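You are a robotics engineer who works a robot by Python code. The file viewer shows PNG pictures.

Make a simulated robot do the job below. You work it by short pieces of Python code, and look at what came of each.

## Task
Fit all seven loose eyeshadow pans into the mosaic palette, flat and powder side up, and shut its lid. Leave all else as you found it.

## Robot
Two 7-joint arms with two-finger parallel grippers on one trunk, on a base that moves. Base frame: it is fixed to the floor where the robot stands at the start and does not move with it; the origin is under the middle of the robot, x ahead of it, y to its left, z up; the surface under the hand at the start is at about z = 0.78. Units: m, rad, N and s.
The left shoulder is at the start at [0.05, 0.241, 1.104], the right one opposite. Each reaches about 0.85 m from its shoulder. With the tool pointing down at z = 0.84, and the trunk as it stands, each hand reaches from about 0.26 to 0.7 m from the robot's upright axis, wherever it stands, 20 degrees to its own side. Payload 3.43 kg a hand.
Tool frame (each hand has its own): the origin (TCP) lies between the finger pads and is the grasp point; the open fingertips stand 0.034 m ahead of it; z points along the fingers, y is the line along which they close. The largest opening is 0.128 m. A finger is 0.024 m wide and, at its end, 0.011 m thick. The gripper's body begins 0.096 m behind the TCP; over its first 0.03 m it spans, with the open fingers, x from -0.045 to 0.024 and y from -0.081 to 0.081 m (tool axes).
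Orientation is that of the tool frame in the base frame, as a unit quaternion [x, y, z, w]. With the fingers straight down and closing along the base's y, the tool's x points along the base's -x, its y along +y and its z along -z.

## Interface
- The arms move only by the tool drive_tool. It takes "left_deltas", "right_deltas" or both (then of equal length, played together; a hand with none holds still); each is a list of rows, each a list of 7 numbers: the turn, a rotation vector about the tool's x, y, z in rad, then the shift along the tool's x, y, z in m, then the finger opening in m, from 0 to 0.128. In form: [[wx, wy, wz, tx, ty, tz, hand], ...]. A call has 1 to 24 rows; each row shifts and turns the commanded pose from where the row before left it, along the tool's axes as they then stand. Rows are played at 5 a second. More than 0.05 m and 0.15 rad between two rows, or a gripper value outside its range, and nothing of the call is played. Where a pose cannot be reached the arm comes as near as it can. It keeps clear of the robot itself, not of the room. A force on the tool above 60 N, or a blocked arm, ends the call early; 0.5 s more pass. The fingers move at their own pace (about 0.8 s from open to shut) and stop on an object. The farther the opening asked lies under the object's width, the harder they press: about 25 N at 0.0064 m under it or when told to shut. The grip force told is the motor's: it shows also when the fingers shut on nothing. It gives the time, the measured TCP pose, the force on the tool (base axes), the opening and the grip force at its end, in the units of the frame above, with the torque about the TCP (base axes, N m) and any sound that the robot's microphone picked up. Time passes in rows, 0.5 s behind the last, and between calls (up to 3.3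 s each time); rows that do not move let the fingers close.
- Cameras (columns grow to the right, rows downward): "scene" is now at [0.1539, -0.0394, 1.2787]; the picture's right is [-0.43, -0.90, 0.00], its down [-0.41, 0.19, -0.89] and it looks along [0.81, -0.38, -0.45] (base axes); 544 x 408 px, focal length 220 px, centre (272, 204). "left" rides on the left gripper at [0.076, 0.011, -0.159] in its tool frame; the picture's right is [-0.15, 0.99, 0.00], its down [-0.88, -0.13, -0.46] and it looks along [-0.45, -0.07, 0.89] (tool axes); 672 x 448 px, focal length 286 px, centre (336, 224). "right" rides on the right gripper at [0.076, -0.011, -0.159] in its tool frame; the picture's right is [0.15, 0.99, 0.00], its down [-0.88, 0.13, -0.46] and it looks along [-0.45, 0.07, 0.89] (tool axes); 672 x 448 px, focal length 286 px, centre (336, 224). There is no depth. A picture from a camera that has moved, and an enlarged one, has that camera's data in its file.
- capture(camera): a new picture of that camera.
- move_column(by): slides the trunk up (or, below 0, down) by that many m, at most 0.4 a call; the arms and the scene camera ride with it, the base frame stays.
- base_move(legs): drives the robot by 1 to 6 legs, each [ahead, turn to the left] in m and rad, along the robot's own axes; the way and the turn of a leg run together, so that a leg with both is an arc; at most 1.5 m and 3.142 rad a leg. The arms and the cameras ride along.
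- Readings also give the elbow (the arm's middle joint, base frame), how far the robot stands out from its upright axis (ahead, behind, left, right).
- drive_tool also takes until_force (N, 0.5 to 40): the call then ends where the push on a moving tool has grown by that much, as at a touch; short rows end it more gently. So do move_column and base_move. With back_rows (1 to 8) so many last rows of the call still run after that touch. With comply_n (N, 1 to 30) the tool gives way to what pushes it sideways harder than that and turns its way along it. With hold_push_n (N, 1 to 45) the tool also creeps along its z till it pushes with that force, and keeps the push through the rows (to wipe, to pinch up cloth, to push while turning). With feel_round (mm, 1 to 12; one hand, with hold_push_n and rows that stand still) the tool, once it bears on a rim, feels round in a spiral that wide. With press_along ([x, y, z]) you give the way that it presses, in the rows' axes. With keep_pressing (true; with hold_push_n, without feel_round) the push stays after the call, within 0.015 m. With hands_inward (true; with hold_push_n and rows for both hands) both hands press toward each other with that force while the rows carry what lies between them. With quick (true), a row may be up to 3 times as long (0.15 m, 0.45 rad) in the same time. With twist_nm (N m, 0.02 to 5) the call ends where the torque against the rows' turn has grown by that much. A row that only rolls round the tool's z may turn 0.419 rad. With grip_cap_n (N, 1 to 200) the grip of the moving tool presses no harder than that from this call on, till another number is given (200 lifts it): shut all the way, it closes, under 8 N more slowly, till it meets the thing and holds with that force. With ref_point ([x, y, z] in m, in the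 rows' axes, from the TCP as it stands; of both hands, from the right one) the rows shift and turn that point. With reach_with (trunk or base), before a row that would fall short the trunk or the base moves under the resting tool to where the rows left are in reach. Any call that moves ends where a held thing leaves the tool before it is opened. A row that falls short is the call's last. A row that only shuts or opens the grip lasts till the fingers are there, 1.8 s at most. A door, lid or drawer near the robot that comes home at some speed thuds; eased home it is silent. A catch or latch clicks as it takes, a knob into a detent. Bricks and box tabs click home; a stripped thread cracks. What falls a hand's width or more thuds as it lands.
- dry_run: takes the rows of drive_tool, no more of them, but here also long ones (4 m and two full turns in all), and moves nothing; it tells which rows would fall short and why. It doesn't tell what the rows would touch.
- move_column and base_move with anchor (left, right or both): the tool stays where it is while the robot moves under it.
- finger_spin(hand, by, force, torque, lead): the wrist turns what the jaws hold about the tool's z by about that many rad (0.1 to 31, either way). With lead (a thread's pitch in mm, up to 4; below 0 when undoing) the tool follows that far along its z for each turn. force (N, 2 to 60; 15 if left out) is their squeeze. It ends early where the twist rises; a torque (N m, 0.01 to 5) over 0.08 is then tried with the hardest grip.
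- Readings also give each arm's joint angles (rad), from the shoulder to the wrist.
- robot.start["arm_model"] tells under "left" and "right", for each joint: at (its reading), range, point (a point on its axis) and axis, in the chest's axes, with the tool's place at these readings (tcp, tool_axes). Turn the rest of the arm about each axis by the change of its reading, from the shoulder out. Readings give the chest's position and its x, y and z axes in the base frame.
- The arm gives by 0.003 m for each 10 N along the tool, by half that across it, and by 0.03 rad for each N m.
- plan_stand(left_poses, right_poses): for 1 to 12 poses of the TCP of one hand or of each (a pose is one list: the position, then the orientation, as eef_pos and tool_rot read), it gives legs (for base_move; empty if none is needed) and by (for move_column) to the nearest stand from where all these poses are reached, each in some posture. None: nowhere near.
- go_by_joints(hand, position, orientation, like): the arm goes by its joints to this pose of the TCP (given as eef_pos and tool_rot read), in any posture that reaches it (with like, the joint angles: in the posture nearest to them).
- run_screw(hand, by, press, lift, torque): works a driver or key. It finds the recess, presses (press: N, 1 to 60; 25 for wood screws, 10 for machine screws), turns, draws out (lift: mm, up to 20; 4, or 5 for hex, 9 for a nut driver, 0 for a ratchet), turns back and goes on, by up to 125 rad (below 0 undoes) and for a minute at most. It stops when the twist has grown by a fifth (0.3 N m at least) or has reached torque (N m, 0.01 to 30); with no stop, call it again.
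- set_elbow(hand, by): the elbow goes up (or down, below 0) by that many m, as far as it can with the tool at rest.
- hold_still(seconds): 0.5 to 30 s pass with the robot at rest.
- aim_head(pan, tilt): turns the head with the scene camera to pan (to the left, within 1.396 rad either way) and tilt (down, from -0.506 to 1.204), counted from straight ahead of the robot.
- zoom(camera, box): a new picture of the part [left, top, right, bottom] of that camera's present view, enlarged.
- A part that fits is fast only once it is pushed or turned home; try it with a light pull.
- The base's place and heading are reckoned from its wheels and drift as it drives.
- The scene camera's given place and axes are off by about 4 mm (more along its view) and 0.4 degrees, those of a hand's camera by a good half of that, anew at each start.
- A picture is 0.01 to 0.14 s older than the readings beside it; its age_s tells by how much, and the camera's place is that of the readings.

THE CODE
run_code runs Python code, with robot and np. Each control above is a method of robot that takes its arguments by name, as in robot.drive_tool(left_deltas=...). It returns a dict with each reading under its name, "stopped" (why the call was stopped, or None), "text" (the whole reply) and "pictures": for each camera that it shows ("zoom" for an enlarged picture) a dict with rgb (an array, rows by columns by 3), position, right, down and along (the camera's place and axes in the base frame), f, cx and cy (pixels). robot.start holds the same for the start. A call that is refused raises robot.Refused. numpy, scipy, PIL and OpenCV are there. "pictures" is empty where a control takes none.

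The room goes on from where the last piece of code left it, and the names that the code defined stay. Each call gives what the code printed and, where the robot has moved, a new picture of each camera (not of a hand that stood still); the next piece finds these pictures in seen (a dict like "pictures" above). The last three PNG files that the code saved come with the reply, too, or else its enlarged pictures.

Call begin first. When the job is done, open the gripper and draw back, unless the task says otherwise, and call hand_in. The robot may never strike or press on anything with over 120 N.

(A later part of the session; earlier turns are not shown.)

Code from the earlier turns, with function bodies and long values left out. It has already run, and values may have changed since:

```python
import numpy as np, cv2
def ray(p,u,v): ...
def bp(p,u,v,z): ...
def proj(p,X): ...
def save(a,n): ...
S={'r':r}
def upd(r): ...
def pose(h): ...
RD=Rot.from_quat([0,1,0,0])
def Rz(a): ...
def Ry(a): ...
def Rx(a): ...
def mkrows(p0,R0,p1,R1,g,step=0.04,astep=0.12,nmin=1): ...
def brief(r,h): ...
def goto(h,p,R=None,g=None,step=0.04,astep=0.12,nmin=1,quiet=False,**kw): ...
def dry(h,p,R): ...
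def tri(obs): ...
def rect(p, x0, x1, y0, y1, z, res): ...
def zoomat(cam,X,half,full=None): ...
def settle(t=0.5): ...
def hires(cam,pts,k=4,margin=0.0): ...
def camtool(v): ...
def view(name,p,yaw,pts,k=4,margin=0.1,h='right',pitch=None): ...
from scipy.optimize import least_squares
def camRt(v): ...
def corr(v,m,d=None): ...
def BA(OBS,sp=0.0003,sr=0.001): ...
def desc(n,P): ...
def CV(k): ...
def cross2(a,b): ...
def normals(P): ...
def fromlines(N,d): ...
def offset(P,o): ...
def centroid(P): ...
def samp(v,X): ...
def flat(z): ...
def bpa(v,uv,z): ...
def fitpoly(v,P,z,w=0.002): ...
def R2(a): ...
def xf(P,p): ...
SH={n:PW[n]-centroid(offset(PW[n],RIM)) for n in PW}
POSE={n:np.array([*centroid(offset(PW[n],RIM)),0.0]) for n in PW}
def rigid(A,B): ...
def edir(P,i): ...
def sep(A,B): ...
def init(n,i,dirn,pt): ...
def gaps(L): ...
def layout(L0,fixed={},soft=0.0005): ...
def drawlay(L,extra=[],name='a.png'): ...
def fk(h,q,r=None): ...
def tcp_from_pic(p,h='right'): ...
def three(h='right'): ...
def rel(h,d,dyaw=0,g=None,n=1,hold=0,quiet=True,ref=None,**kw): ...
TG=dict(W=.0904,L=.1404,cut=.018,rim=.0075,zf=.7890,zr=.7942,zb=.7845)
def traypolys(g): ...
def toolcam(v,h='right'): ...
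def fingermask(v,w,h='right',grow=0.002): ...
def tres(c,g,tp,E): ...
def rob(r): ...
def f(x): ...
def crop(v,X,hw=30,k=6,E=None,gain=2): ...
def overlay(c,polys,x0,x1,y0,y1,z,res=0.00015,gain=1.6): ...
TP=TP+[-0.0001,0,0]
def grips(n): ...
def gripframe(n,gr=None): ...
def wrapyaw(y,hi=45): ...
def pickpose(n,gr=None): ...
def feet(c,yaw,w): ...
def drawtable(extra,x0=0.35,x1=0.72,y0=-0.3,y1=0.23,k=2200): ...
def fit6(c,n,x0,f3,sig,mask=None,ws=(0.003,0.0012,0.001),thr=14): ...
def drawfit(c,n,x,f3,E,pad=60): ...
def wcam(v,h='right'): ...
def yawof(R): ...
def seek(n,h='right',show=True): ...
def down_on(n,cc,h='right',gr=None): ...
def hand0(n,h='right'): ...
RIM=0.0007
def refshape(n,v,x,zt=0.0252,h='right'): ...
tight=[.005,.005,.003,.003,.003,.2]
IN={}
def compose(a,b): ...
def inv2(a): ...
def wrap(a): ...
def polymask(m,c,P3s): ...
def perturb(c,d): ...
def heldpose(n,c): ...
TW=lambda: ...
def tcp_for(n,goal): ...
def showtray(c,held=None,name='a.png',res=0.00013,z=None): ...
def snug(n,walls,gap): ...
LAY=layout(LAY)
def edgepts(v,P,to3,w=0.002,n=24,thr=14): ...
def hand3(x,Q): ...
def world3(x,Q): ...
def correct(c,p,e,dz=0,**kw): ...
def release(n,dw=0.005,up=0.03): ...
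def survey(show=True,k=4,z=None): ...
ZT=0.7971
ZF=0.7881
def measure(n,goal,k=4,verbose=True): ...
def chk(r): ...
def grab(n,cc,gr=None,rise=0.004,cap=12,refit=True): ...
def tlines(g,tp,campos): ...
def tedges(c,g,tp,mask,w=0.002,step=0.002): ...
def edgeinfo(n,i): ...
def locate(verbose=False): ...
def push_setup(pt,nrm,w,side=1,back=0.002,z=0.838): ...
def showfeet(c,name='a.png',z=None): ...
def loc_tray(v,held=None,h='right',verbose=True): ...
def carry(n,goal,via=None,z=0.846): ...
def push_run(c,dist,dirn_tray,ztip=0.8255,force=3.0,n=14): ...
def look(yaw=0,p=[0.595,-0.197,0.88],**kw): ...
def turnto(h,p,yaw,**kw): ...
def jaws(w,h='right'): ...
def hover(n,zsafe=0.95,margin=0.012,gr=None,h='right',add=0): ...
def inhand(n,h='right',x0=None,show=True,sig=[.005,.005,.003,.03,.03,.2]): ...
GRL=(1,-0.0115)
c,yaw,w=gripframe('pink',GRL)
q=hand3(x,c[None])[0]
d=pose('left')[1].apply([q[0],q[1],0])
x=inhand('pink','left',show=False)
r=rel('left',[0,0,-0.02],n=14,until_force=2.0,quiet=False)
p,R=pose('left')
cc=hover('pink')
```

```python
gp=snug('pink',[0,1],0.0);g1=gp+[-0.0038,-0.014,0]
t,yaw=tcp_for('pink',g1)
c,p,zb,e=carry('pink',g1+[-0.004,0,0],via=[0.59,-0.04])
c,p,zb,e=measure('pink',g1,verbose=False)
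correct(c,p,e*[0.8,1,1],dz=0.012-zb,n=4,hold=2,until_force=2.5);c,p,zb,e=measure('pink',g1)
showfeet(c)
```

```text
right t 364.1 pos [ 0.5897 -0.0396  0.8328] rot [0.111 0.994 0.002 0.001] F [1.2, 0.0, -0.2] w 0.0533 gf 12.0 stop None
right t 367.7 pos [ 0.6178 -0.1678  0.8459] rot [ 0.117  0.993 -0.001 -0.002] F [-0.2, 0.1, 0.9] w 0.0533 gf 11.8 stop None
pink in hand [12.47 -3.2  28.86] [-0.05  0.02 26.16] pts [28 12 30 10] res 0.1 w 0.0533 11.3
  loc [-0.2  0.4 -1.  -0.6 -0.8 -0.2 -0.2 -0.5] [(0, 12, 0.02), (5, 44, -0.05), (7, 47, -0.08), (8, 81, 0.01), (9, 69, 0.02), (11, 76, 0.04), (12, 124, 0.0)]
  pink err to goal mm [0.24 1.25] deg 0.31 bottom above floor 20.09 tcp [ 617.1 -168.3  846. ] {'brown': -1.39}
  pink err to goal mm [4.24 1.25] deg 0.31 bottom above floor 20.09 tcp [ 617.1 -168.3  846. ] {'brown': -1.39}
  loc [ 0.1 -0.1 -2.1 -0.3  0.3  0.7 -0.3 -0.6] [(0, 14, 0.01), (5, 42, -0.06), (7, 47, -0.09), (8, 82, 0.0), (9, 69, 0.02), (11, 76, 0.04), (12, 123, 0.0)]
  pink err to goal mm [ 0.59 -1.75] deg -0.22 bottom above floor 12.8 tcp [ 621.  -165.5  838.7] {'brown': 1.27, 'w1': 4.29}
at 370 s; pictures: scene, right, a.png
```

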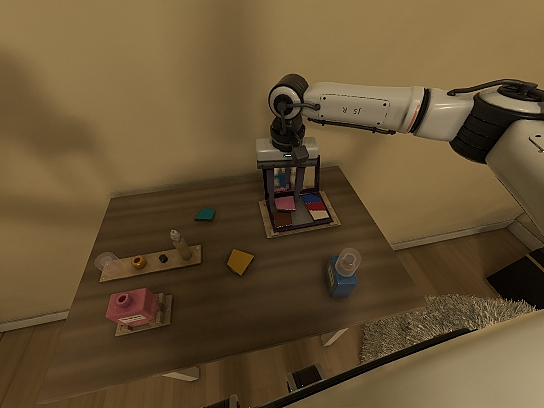

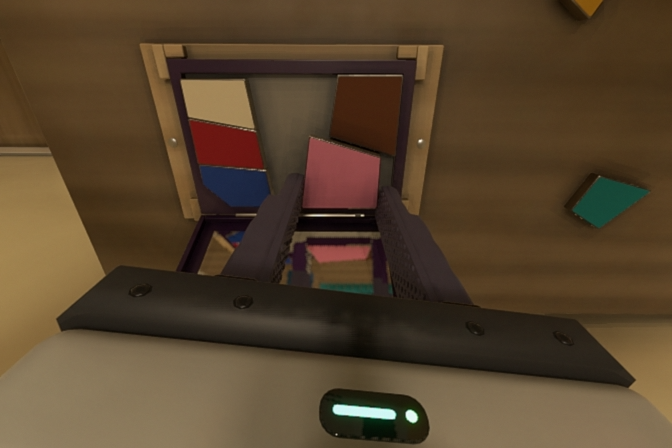

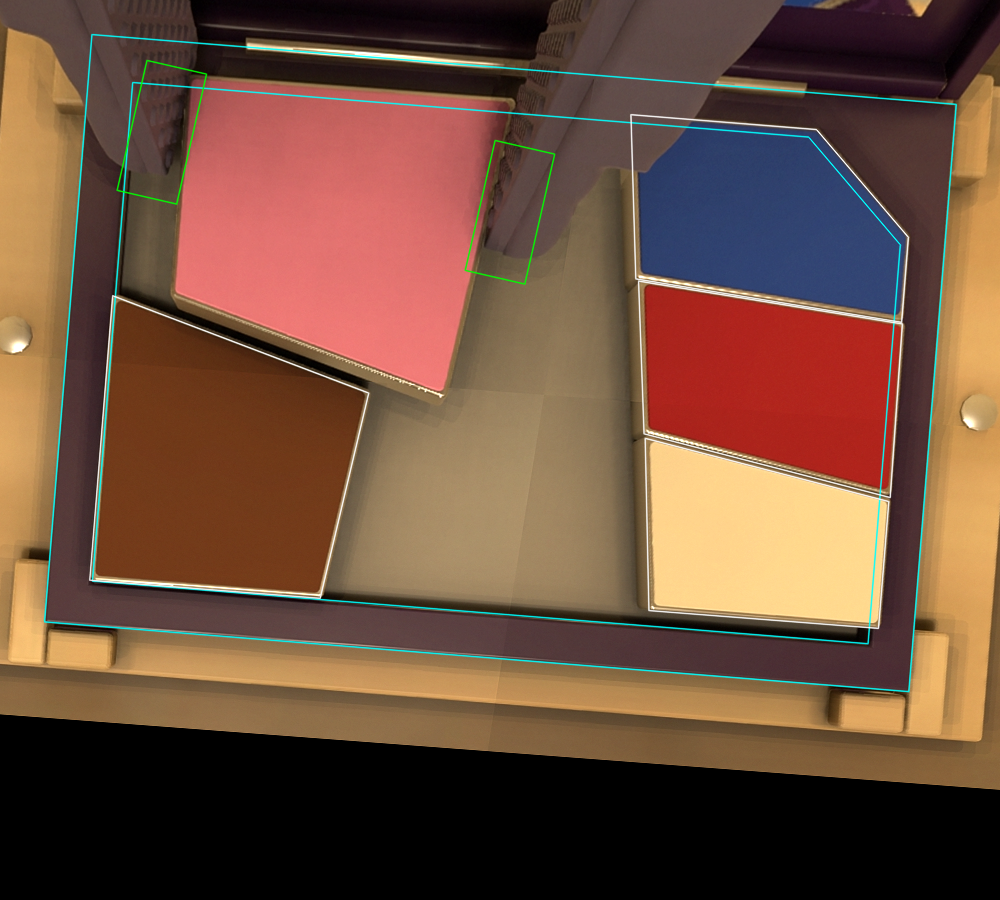

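```python
correct(c,p,e*[1.0,1,1],n=2,hold=2);c,p,zb,e=measure('pink',g1,verbose=False)
L=dict(IN);L['pink']=p;g=gaps(L)
assert g.get(('brown','pink'),1)>0.001 and g.get(('pink','w1'),1)>0.002
r=rel('right',[0,0,0.0032-zb],n=8,hold=2,until_force=2.0,quiet=False);c,p,zb,e=measure('pink',g1,verbose=False)
if zb<0.0048:
    release('pink');look()
else: showtray(c,'pink')
```

```text
pink err to goal mm [-0.17 -0.56] deg -0.22 bottom above floor 12.72 tcp [ 621.6 -166.7  838.6] {'brown': 2.33, 'w1': 3.53}
right t 372.6 pos [ 0.621  -0.1674  0.8287] rot [ 0.113  0.994 -0.001 -0.002] F [-0.7, -0.2, -0.1] w 0.0533 gf 11.6 stop None
  pink err to goal mm [0.75 0.13] deg -0.21 bottom above floor 3.35 tcp [ 620.6 -167.3  829.3] {'brown': 1.65, 'w1': 4.45}
right t 374.2 pos [ 0.6209 -0.1674  0.8287] rot [ 0.117  0.993  0.    -0.002] F [-0.1, -0.2, -0.7] w 0.0582 gf 0.0 stop None
right t 375.6 pos [ 0.6212 -0.167   0.8609] rot [ 0.117  0.993  0.    -0.002] F [-1.0, 0.6, -0.9] w 0.0582 gf 0.1 stop None
right t 376.8 pos [ 0.598  -0.1955  0.8763] rot [-0.003  1.     0.    -0.002] F [0.0, 0.3, 0.7] w 0.1282 gf 0.0 stop None
  loc [ 0.2  0.6 -1.  -0.6 -0.   0.3 -0.5 -0.3] [(0, 22, 0.16), (1, 17, 0.09), (5, 46, -0.06), (7, 34, -0.04), (9, 47, -0.01), (11, 53, 0.01), (12, 122, -0.0)]
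  blue top z 796.9 tilt [0.  0.4] res 0.07 0.13 pts [30 30 30 30 30] moved [ 0.07 -0.01] -0.02
  red top z 797.2 tilt [-0.7  1.7] res 0.15 0.35 pts [30 27 30 27] moved [ 0.08 -0.02] -0.01
  cream top z 798.3 tilt [ 1.  -0.5] res 0.13 0.42 pts [30 30 30 30] moved [ 0.09 -0.03] 0.02
  brown top z 798.5 tilt [ 0.2 -0.8] res 0.05 0.65 pts [27 30 29 30] moved [ 0.06 -0.04] 0.05
  pink top z 797.7 tilt [ 0.6 -0.3] res 0.11 0.38 pts [30 30 30 30] moved [0.13 0.25] -0.61
{('blue', 'w1'): -0.21, ('blue', 'w2'): -0.26, ('blue', 'w3'): 0.1, ('blue', 'red'): 0.25, ('red', 'w3'): -0.39, ('red', 'cream'): 0.71, ('cream', 'w3'): -0.23, ('cream', 'w4'): 2.85, ('brown', 'w0'): 0.14, ('brown', 'w4'): 0.2, ('brown', 'pink'): 1.59, ('pink', 'w1'): 4.41}
at 377 s; pictures: scene, right, a.png
```

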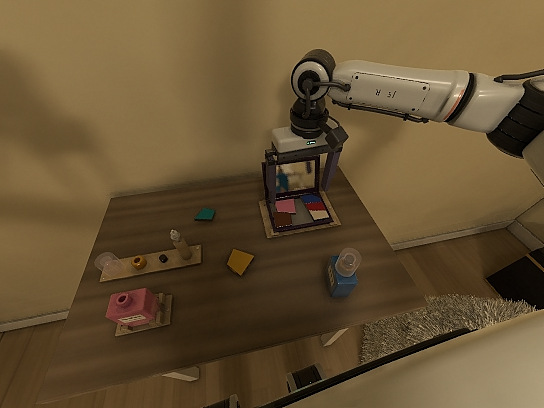

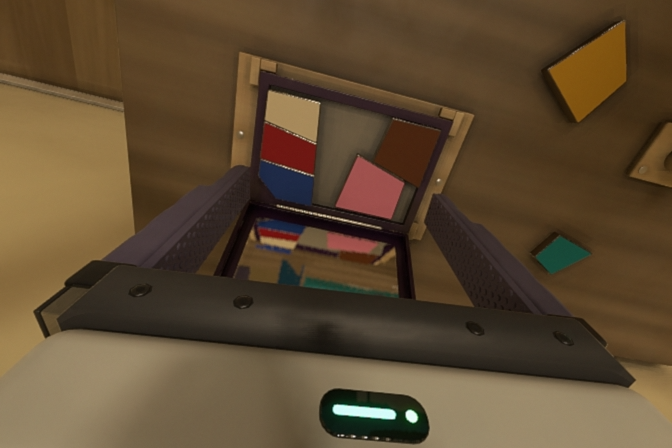

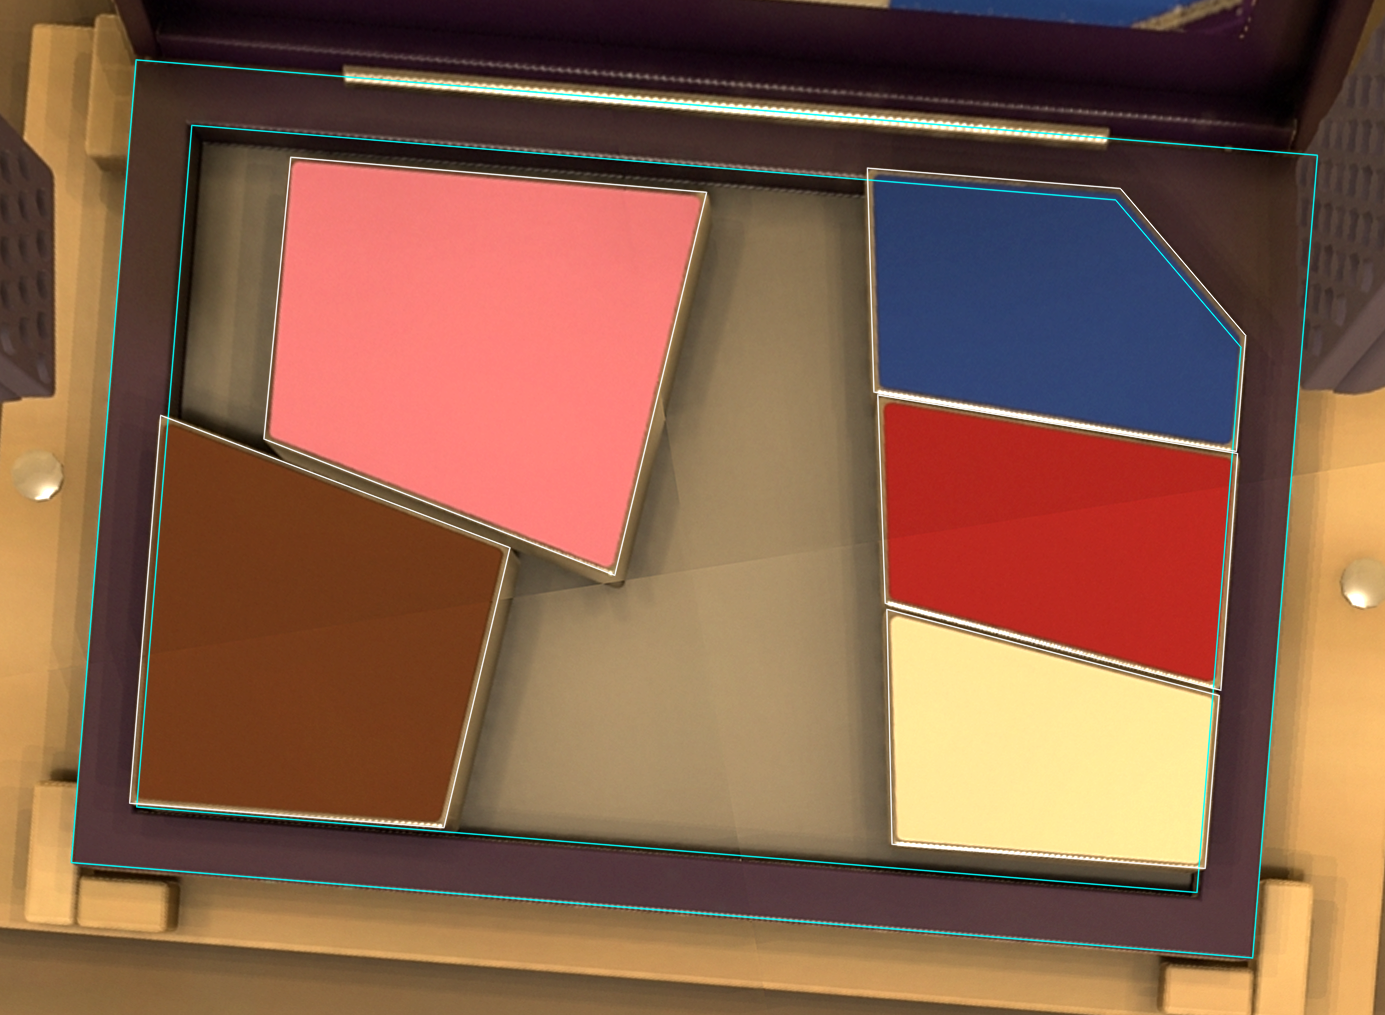

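```python
rel('right',[0,0,0],g=0.0,hold=4,grip_cap_n=200);jaws(0.0)
rel('right',[0,0,0],g=0.0,hold=1,grip_cap_n=12)
a,b,N=edgeinfo('pink',1);pt=a+(b-a)*0.62;print(a,b,N,pt)
c=push_setup(pt,N,0.0,1,back=0.002)
def showfeet(c,name='a.png',z=None,t=None):
    F=feet(c['tcp'][:2] if t is None else t,yawof(c['R']),S['r']['right_grip_width'])
    I,O=[xf(P,TP) for P in traypolys(TG)];pol=[(I,TG['zr'],(0,255,255)),(O,TG['zr'],(0,255,255))]+[(f_,ZT,(0,255,0)) for f_ in F]
    for n in IN: pol.append((xf(offset(SH[n],RIM),compose(TP,IN[n])),ZT,(255,255,255)))
    save(overlay(c,pol,0.515,0.652,-0.285,-0.105,0.794,0.00018),name)
showfeet(c,t=S['push'][0])
```

```text
[ 0.0854 -0.0686] [ 0.0348 -0.0607] [-0.1543 -0.988 ] [ 0.054  -0.0637]
right t 381.4 pos [ 0.5908 -0.2023  0.8622] rot [ 0.119  0.993 -0.002  0.003] F [0.2, 0.0, -0.5] w 0.0 gf 19.8 stop None
  loc [ 0.   0.4 -0.8  0.  -0.1 -0.1 -0.3 -0.4] [(0, 21, 0.14), (1, 5, 0.11), (5, 47, -0.12), (7, 47, -0.07), (9, 75, 0.03), (11, 76, 0.03), (12, 123, 0.01)]
tcp [ 591.55   -203.0607  837.1166] aim [ 593.0941 -202.1003] yaw -13.558451881661705 -13.489953591081076
at 383 s; pictures: scene, right, a.png
```

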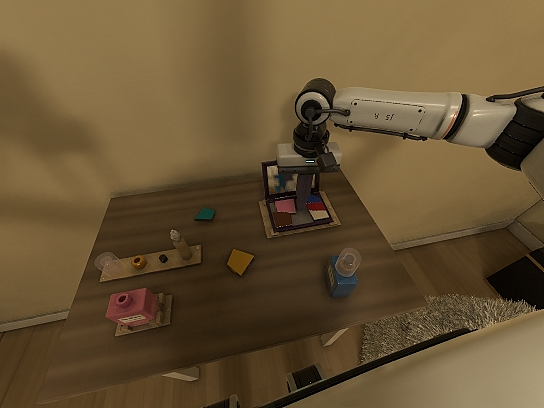

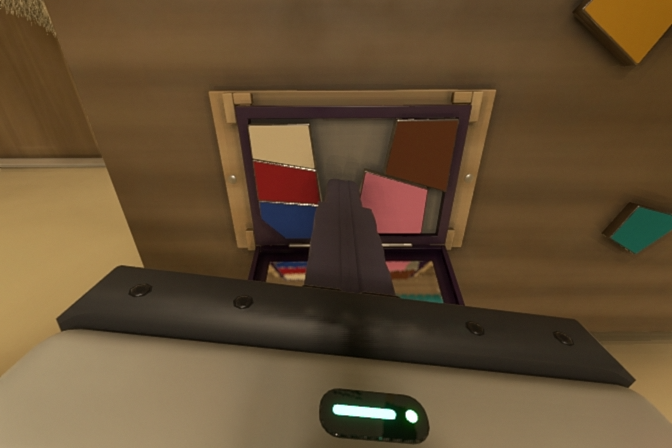

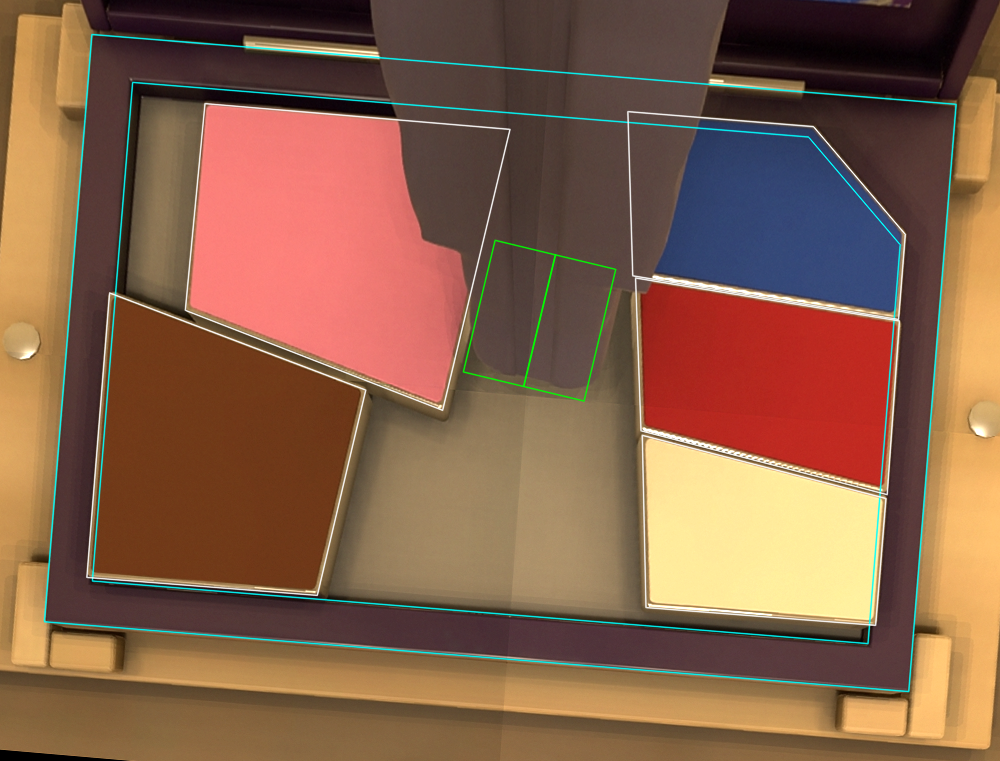

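```python
t,N,yaw,w=S['push'];S['push']=(t+N*0.0004,N,yaw,w)
push_run(c,0.0215,[0.33,1])
IN['pink']=gp+[-0.0005,0,0]
look();
```

```text
right t 385.2 pos [ 0.593  -0.2036  0.8253] rot [ 0.118  0.993 -0.001 -0.003] F [-0.9, 0.1, 0.1] w 0.0 gf 19.3 stop None
right t 386.4 pos [ 0.599  -0.193   0.8265] rot [ 0.118  0.993 -0.001 -0.003] F [-0.6, 0.9, -0.8] w 0.0 gf 19.7 stop None
right t 388.9 pos [ 0.6018 -0.1876  0.8268] rot [ 0.118  0.993 -0.001 -0.002] F [0.8, -0.9, 0.9] w 0.0 gf 19.4 stop stopped in row 10 (right hand): the force on the tool changed by as much as was asked; the commanded pose now lies on the row's line, as far along as the tool got
right t 391.4 pos [ 0.5946 -0.198   0.8814] rot [-0.003  1.     0.001  0.   ] F [-0.4, 0.1, 0.6] w 0.1282 gf 0.1 stop None
  loc [ 0.  -0.1 -0.6  0.3 -0.3  0.3 -0.6 -0.4] [(1, 20, 0.05), (5, 46, -0.02), (7, 33, -0.07), (9, 45, 0.0), (11, 52, 0.02), (12, 122, 0.0)]
  blue top z 796.9 tilt [-0.   0.8] res 0.07 0.18 pts [30 30 30 30 30] moved [0.03 0.12] 0.11
  red top z 797.5 tilt [-0.8  2. ] res 0.11 0.45 pts [30 28 30 27] moved [-0.   0.1] 0.09
  cream top z 798.5 tilt [ 0.8 -0.6] res 0.11 0.46 pts [30 30 30 30] moved [-0.03  0.09] 0.06
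  brown top z 798.5 tilt [ 0.  -0.6] res 0.07 0.69 pts [27 30 28 30] moved [-0.08  0.12] 0.0
  pink top z 797.5 tilt [ 0.6 -0.2] res 0.09 0.27 pts [30 30 30 30] moved [-0.73  0.56] -0.19
{('blue', 'w1'): -0.26, ('blue', 'w2'): -0.23, ('blue', 'w3'): 0.19, ('blue', 'red'): 0.3, ('red', 'w3'): -0.32, ('red', 'cream'): 0.73, ('cream', 'w3'): -0.13, ('cream', 'w4'): 2.8, ('brown', 'w0'): 0.02, ('brown', 'w4'): 0.12, ('brown', 'pink'): 0.74, ('pink', 'w0'): -0.61, ('pink', 'w1'): 1.32}
at 392 s; pictures: scene, right, a.png
```

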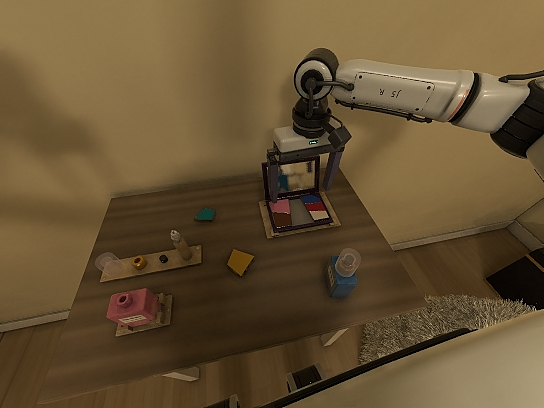

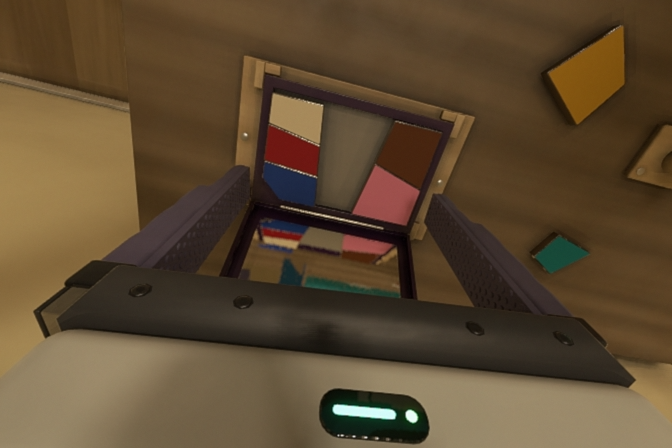

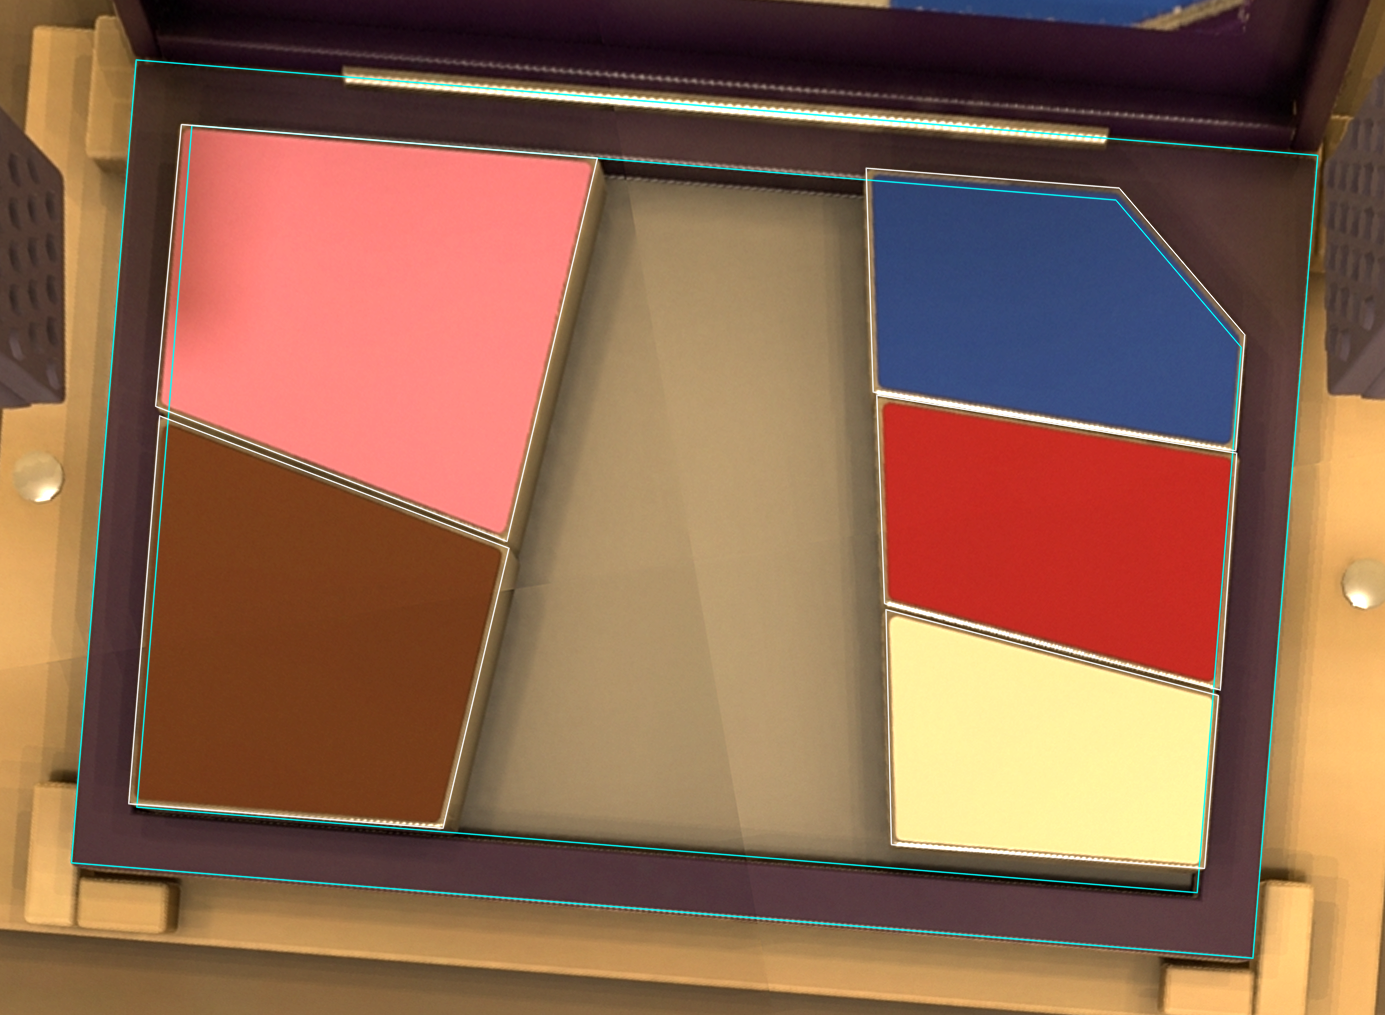

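```python
cc=hover('teal')
assert np.abs(POSE['teal'][:2]-[0.648,0.0425]).max()<0.003
grab('teal',cc,rise=0.0046)
```

```text
right t 396.7 pos [0.6533 0.045  0.9481] rot [ 0.815  0.58  -0.001 -0.001] F [0.8, -0.5, -0.2] w 0.0642 gf 0.1 stop None
right t 399.5 pos [0.6507 0.0461 0.8434] rot [ 0.813  0.582  0.002 -0.002] F [-0.6, 0.2, 0.9] w 0.0518 gf 0.0 stop None
teal at [647.8  41.1 788.9] [-0.   -0.   -0.01] pts [27 30 29 30] res 0.08 tcp [651.3  46.8 843.5]
right t 403.9 pos [0.6511 0.0471 0.8134] rot [ 0.813  0.582  0.002 -0.002] F [0.4, -0.5, 0.6] w 0.0518 gf 0.1 stop stopped in row 12 (right hand): the force on the tool changed by as much as was asked; the commanded pose now lies on the row's line, as far along as the tool got
on table [-6.96 -2.66 25.14] [  0.01  -0.04 108.82] 0.204878826056119 [30 30 25 27]
shape change mm [[-0.03, 0.02], [-0.05, -0.03], [0.06, -0.04], [0.02, 0.05]]
teal area -1333 <0: 99.5> 32.3 <1: 98.7> 29.7 <2: 96.5> 45.2 <3: 65.3> 41.8
teal in hand [-6.91 -2.67 25.  ] [  0.01  -0.02 108.84] pts [28 30 24 29] res 0.08 w 0.0518 0.0
  grip centre in tool [-1.9  0.3 25. ] yaw off 0.1
teal in hand [-5.34 -3.83 29.62] [   0.      0.01 -251.14] pts [28 30 18 26] res 0.06 w 0.0518 0.0
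right t 407.8 pos [0.6529 0.0453 0.8186] rot [ 0.813  0.582  0.002 -0.002] F [-0.6, -1.2, -0.3] w 0.0389 gf 11.4 stop None
teal in hand [-5.28 -3.34 29.56] [  -0.09    0.05 -250.67] pts [28 30  7 29] res 0.05 w 0.0389 11.4
teal in hand [-5.29 -3.34 29.57] [  -0.11    0.03 -250.65] pts [28 30  7 26] res 0.06 w 0.0389 11.0
at 410 s; pictures: scene, right, a.png, b.png
```

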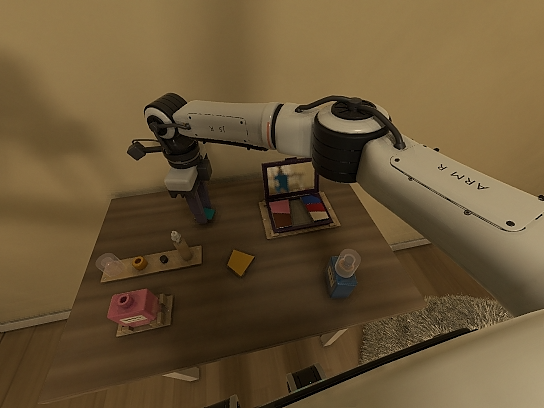

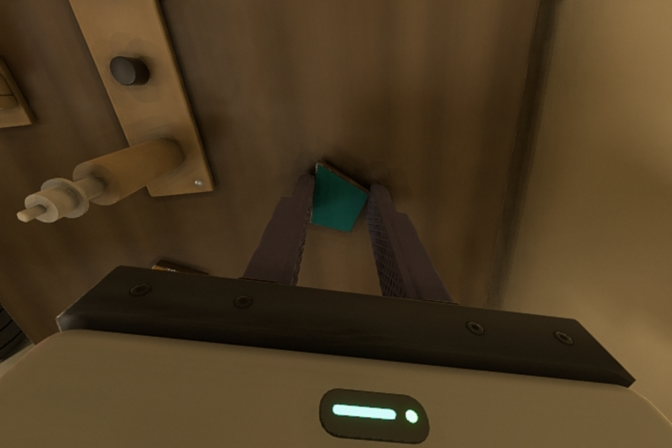

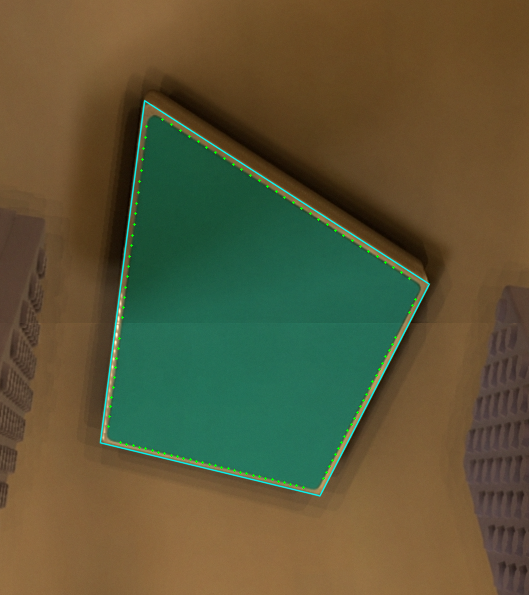

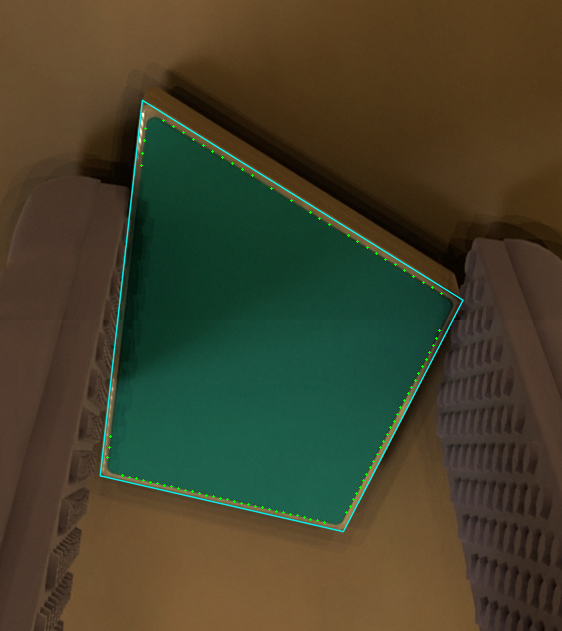

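```python
def loc_all(v,held=None,verbose=True):
    c0=loc_tray(v,held,verbose=False);m=cv2.dilate(c0['mask'],np.ones((15,15),np.uint8));E0=c0['E'];E0=E0[E0[:,0]<9];PE={}
    for n in IN:
        P=xf(SH[n],compose(TP,IN[n]));E=edgepts(c0,P,flat(ZT),0.0015,n=24)
        if len(E): E=E[m[E[:,2].astype(int),E[:,1].astype(int)]==0]
        if len(E)>5: PE[n]=(P,normals(P),E)
    def pres(c,n):
        P,N,E=PE[n];i=E[:,0].astype(int);return ((bpa(c,E[:,1:],ZT)[:,:2]-P[i])*N[i]).sum(1)
    f=lambda d:np.concatenate([rob(tres(perturb(c0,d),TG,TP,E0)/0.0001)*0.15]+[rob(pres(perturb(c0,d),n)/0.0001)*0.25 for n in PE]+[d[:3]/0.001,d[3:]/0.0006])
    d=least_squares(f,np.zeros(6),x_scale=0.001).x;c=perturb(c0,d)
    if verbose:
        r=tres(c,TG,TP,E0)*1000
        print('  loc+',(d*1000).round(1),[(int(i),round(float(np.median(r[E0[:,0]==i])),2)) for i in np.unique(E0[:,0])],{n:[round(float(np.median(pres(c,n)[PE[n][2][:,0]==i]))*1000,2) if (PE[n][2][:,0]==i).sum()>2 else None for i in range(len(SH[n]))] for n in PE})
    return c
def measure(n,goal,k=4,verbose=True):
    v=hires('right',TW(),k,0.003);c=loc_all(v,n,verbose=verbose)
    p,zb=heldpose(n,c);e=goal-p;e[2]=wrap(e[2])
    L=dict(IN);L[n]=p
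    print('  %s err to goal mm'%n,(e[:2]*1000).round(2),'deg',np.degrees(e[2]).round(2),'bottom above floor',round((zb-ZF)*1000,2),'tcp',(c['tcp']*1000).round(1),{(k[0] if k[1]==n else k[1]):round(float(v)*1000,2) for k,v in gaps(L).items() if n in k})
    S['c']=c;S['held']=p;return c,p,zb-ZF,e
L2=layout({'teal':LAY['teal'],'yellow':LAY['yellow']}|{n:IN[n] for n in IN},fixed=dict(IN))
print({k:round(float(v)*1000,2) for k,v in gaps(L2).items() if 'teal' in k or 'yellow' in k})
g1=L2['teal']+[-0.008,0.0002,0]
c,p,zb,e=carry('teal',g1,via=[0.60,-0.02])
correct(c,p,e*[0.85,0.85,1],dz=0.0125-zb,n=4,hold=2);c,p,zb,e=measure('teal',g1)
showtray(c,'teal',z=ZT)
```

```text
{('teal', 'w1'): 0.7, ('teal', 'yellow'): 0.72, ('teal', 'blue'): 1.38, ('teal', 'red'): 1.77, ('teal', 'pink'): 2.36, ('yellow', 'w4'): 0.62, ('yellow', 'red'): 2.4, ('yellow', 'cream'): 2.16, ('yellow', 'brown'): 1.37, ('yellow', 'pink'): 1.8}
right t 417.5 pos [ 0.5999 -0.019   0.8293] rot [-0.017  1.     0.     0.   ] F [0.0, 0.1, -0.5] w 0.0389 gf 11.5 stop None
right t 421.8 pos [ 0.5954 -0.1994  0.8461] rot [-0.016  1.     0.     0.   ] F [0.6, 0.3, -0.3] w 0.0389 gf 10.4 stop None
teal in hand [-5.33 -3.34 29.72] [  -0.15   -0.02 -250.63] pts [29 30  7 30] res 0.05 w 0.0389 11.9
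  loc+ [-0.2  0.3  0.3 -0.4  0.1 -0.1] [(5, -0.1), (7, -0.15)] {'red': [-0.09, 0.04, -0.0, None], 'cream': [0.03, 0.07, 0.1, 0.13], 'brown': [0.12, 0.06, 0.15, 0.17]}
  teal err to goal mm [0.66 2.96] deg -0.06 bottom above floor 19.01 tcp [ 595.2 -198.8  845.8] {'blue': -0.31, 'red': 0.02, 'cream': 0.8}
  loc+ [-0.2  0.2  0.1 -0.5  0.1 -0.1] [(5, -0.09), (7, -0.16)] {'blue': [None, None, -0.06, -0.01, -0.02], 'red': [-0.08, 0.06, -0.01, 0.04], 'cream': [0.05, 0.07, 0.06, 0.14], 'brown': [0.13, 0.06, 0.16, 0.2]}
  teal err to goal mm [-0.69  0.41] deg -0.04 bottom above floor 12.47 tcp [ 596.8 -196.4  839.3] {'blue': 2.06, 'red': 2.41, 'cream': 2.6, 'pink': 3.64}
at 424 s; pictures: scene, right, a.png
```

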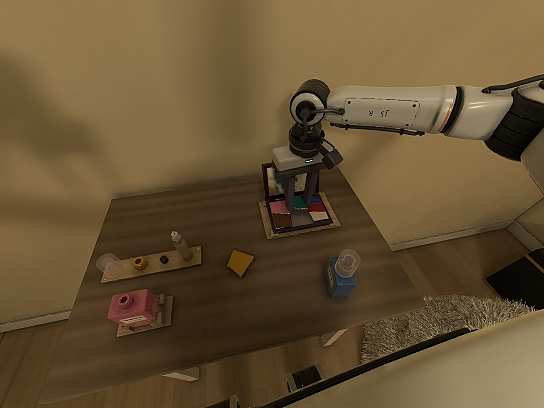

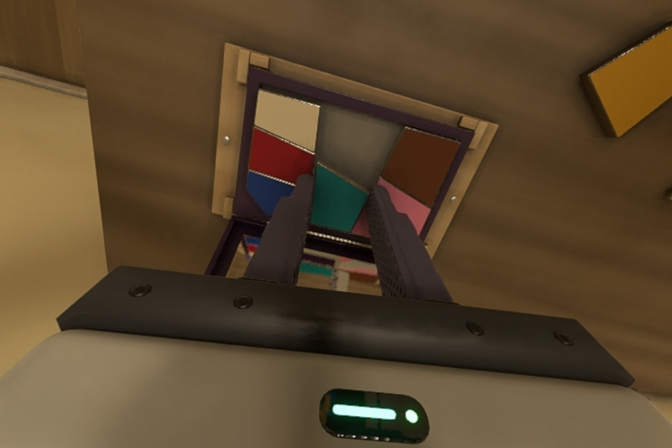

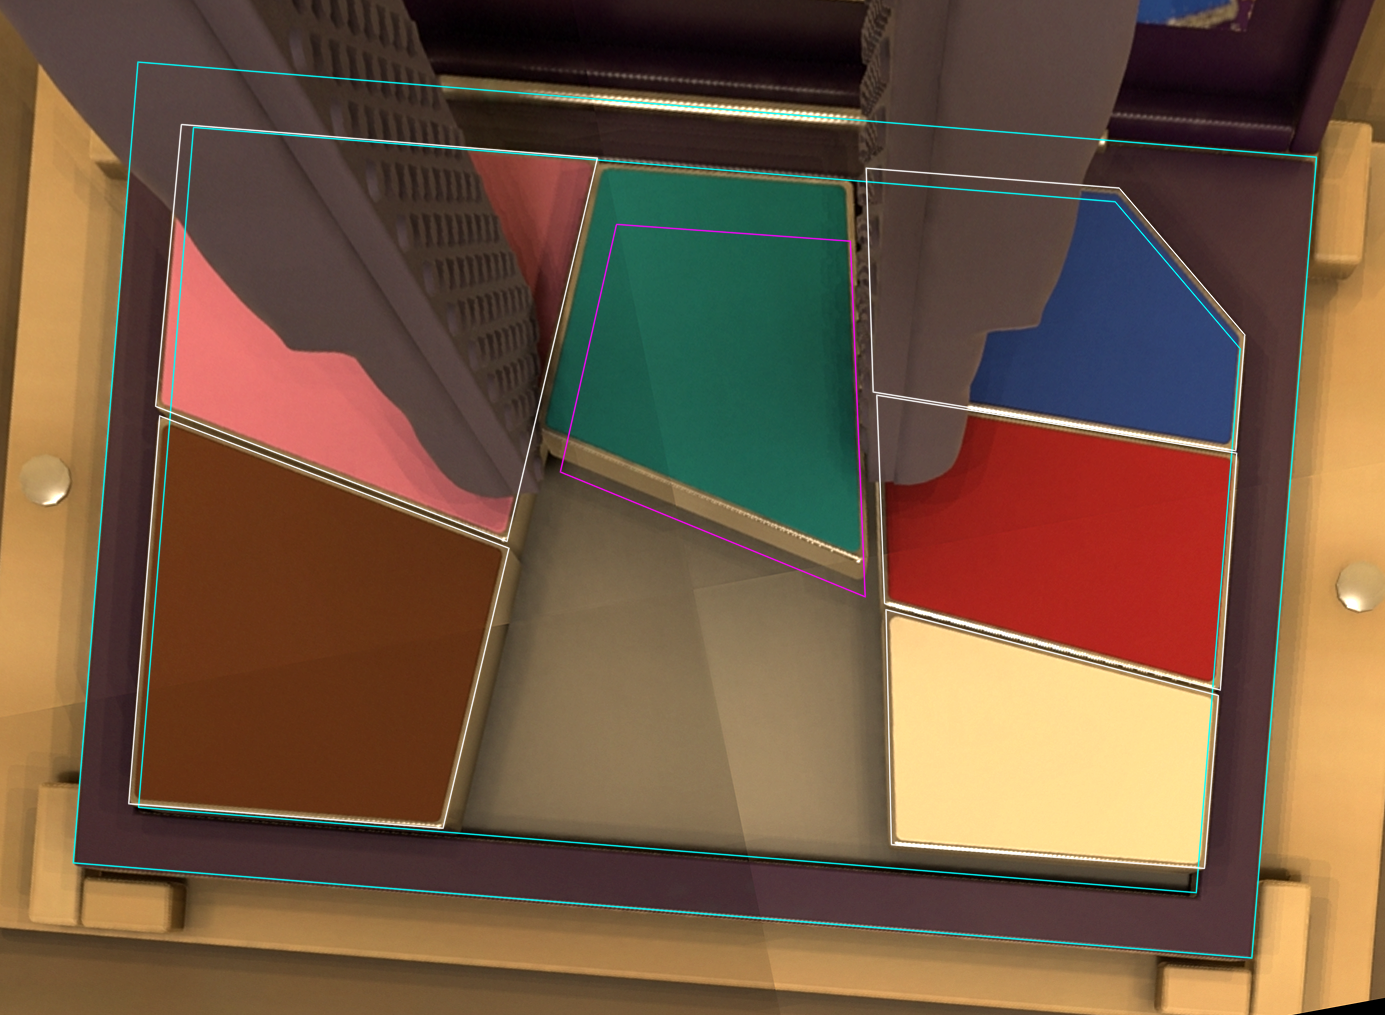

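```python
def lower_to(n,goal,ztarget):
    c,p,zb,e=measure(n,goal,verbose=False)
    for it in range(3):
        if zb<ztarget+0.0006: break
        dz=(ztarget-zb)+(0.0008 if zb-ztarget>0.003 else 0)
        r=rel('right',[0,0,dz],n=max(2,int(-dz/0.001)),hold=2,until_force=1.8)
        c,p,zb,e=measure(n,goal,verbose=False)
        if r['stopped']: break
    return c,p,zb,e
c,p,zb,e=lower_to('teal',g1,0.0054)
if zb<0.0068:
    release('teal',dw=0.005);look()
else: showtray(c,'teal',z=ZT)
```

```text
teal err to goal mm [-0.7  0.4] deg -0.05 bottom above floor 12.47 tcp [ 596.8 -196.4  839.3] {'blue': 2.07, 'red': 2.41, 'cream': 2.6, 'pink': 3.64}
  teal err to goal mm [-0.71  0.53] deg -0.04 bottom above floor 7.38 tcp [ 596.8 -196.5  834.2] {'blue': 1.94, 'red': 2.29, 'cream': 2.48, 'pink': 3.76}
  teal err to goal mm [0.34 0.22] deg -0.06 bottom above floor 5.27 tcp [ 595.7 -196.1  832.1] {'blue': 2.37, 'red': 2.71, 'cream': 2.88, 'pink': 3.61}
right t 427.9 pos [ 0.5972 -0.1966  0.8324] rot [-0.016  1.    -0.001  0.   ] F [0.1, -0.2, 1.1] w 0.044 gf 0.2 stop None
right t 429.3 pos [ 0.5973 -0.1959  0.86  ] rot [-0.016  1.     0.     0.   ] F [0.3, -0.5, -0.2] w 0.044 gf 0.1 stop None
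right t 430.1 pos [ 0.593  -0.1949  0.8826] rot [ 0.     1.    -0.001  0.001] F [-0.1, 0.6, -0.1] w 0.1279 gf 0.0 stop None
  loc [-0.1  0.1 -1.3  0.2 -0.4 -0.8 -0.6 -0.3] [(1, 20, 0.06), (5, 46, -0.01), (7, 32, -0.06), (9, 48, 0.0), (11, 52, 0.02), (12, 123, -0.0)]
  blue top z 796.6 tilt [0.2 0.7] res 0.08 0.28 pts [30 30 30 30 30] moved [-0.04 -0.07] -0.09
  red top z 796.8 tilt [-0.8  1.7] res 0.13 0.36 pts [30 27 30 27] moved [-0.05 -0.11] -0.1
  cream top z 798.5 tilt [ 1.  -0.5] res 0.13 0.44 pts [30 30 30 30] moved [-0.02 -0.08] 0.0
  brown top z 798.5 tilt [ 0.2 -0.6] res 0.08 0.67 pts [27 30 28 30] moved [-0.02 -0.08] 0.05
  pink top z 797.6 tilt [ 0.6 -0.2] res 0.08 0.34 pts [30 30 30 30] moved [ 0.02 -0.04] -0.01
  teal top z 796.0 tilt [0.2 0. ] res 0.06 0.37 pts [30 30 28 24] moved [ 0.24 -0.04] -0.03
{('blue', 'w1'): -0.2, ('blue', 'w2'): -0.22, ('blue', 'w3'): 0.14, ('blue', 'red'): 0.29, ('blue', 'teal'): 2.35, ('red', 'w3'): -0.4, ('red', 'cream'): 0.69, ('red', 'teal'): 2.74, ('cream', 'w3'): -0.21, ('cream', 'w4'): 2.79, ('cream', 'teal'): 2.91, ('brown', 'w0'): 0.07, ('brown', 'w4'): 0.07, ('brown', 'pink'): 0.75, ('pink', 'w0'): -0.57, ('pink', 'w1'): 1.3, ('pink', 'teal'): 3.59}
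at 431 s; pictures: scene, right, a.png
```

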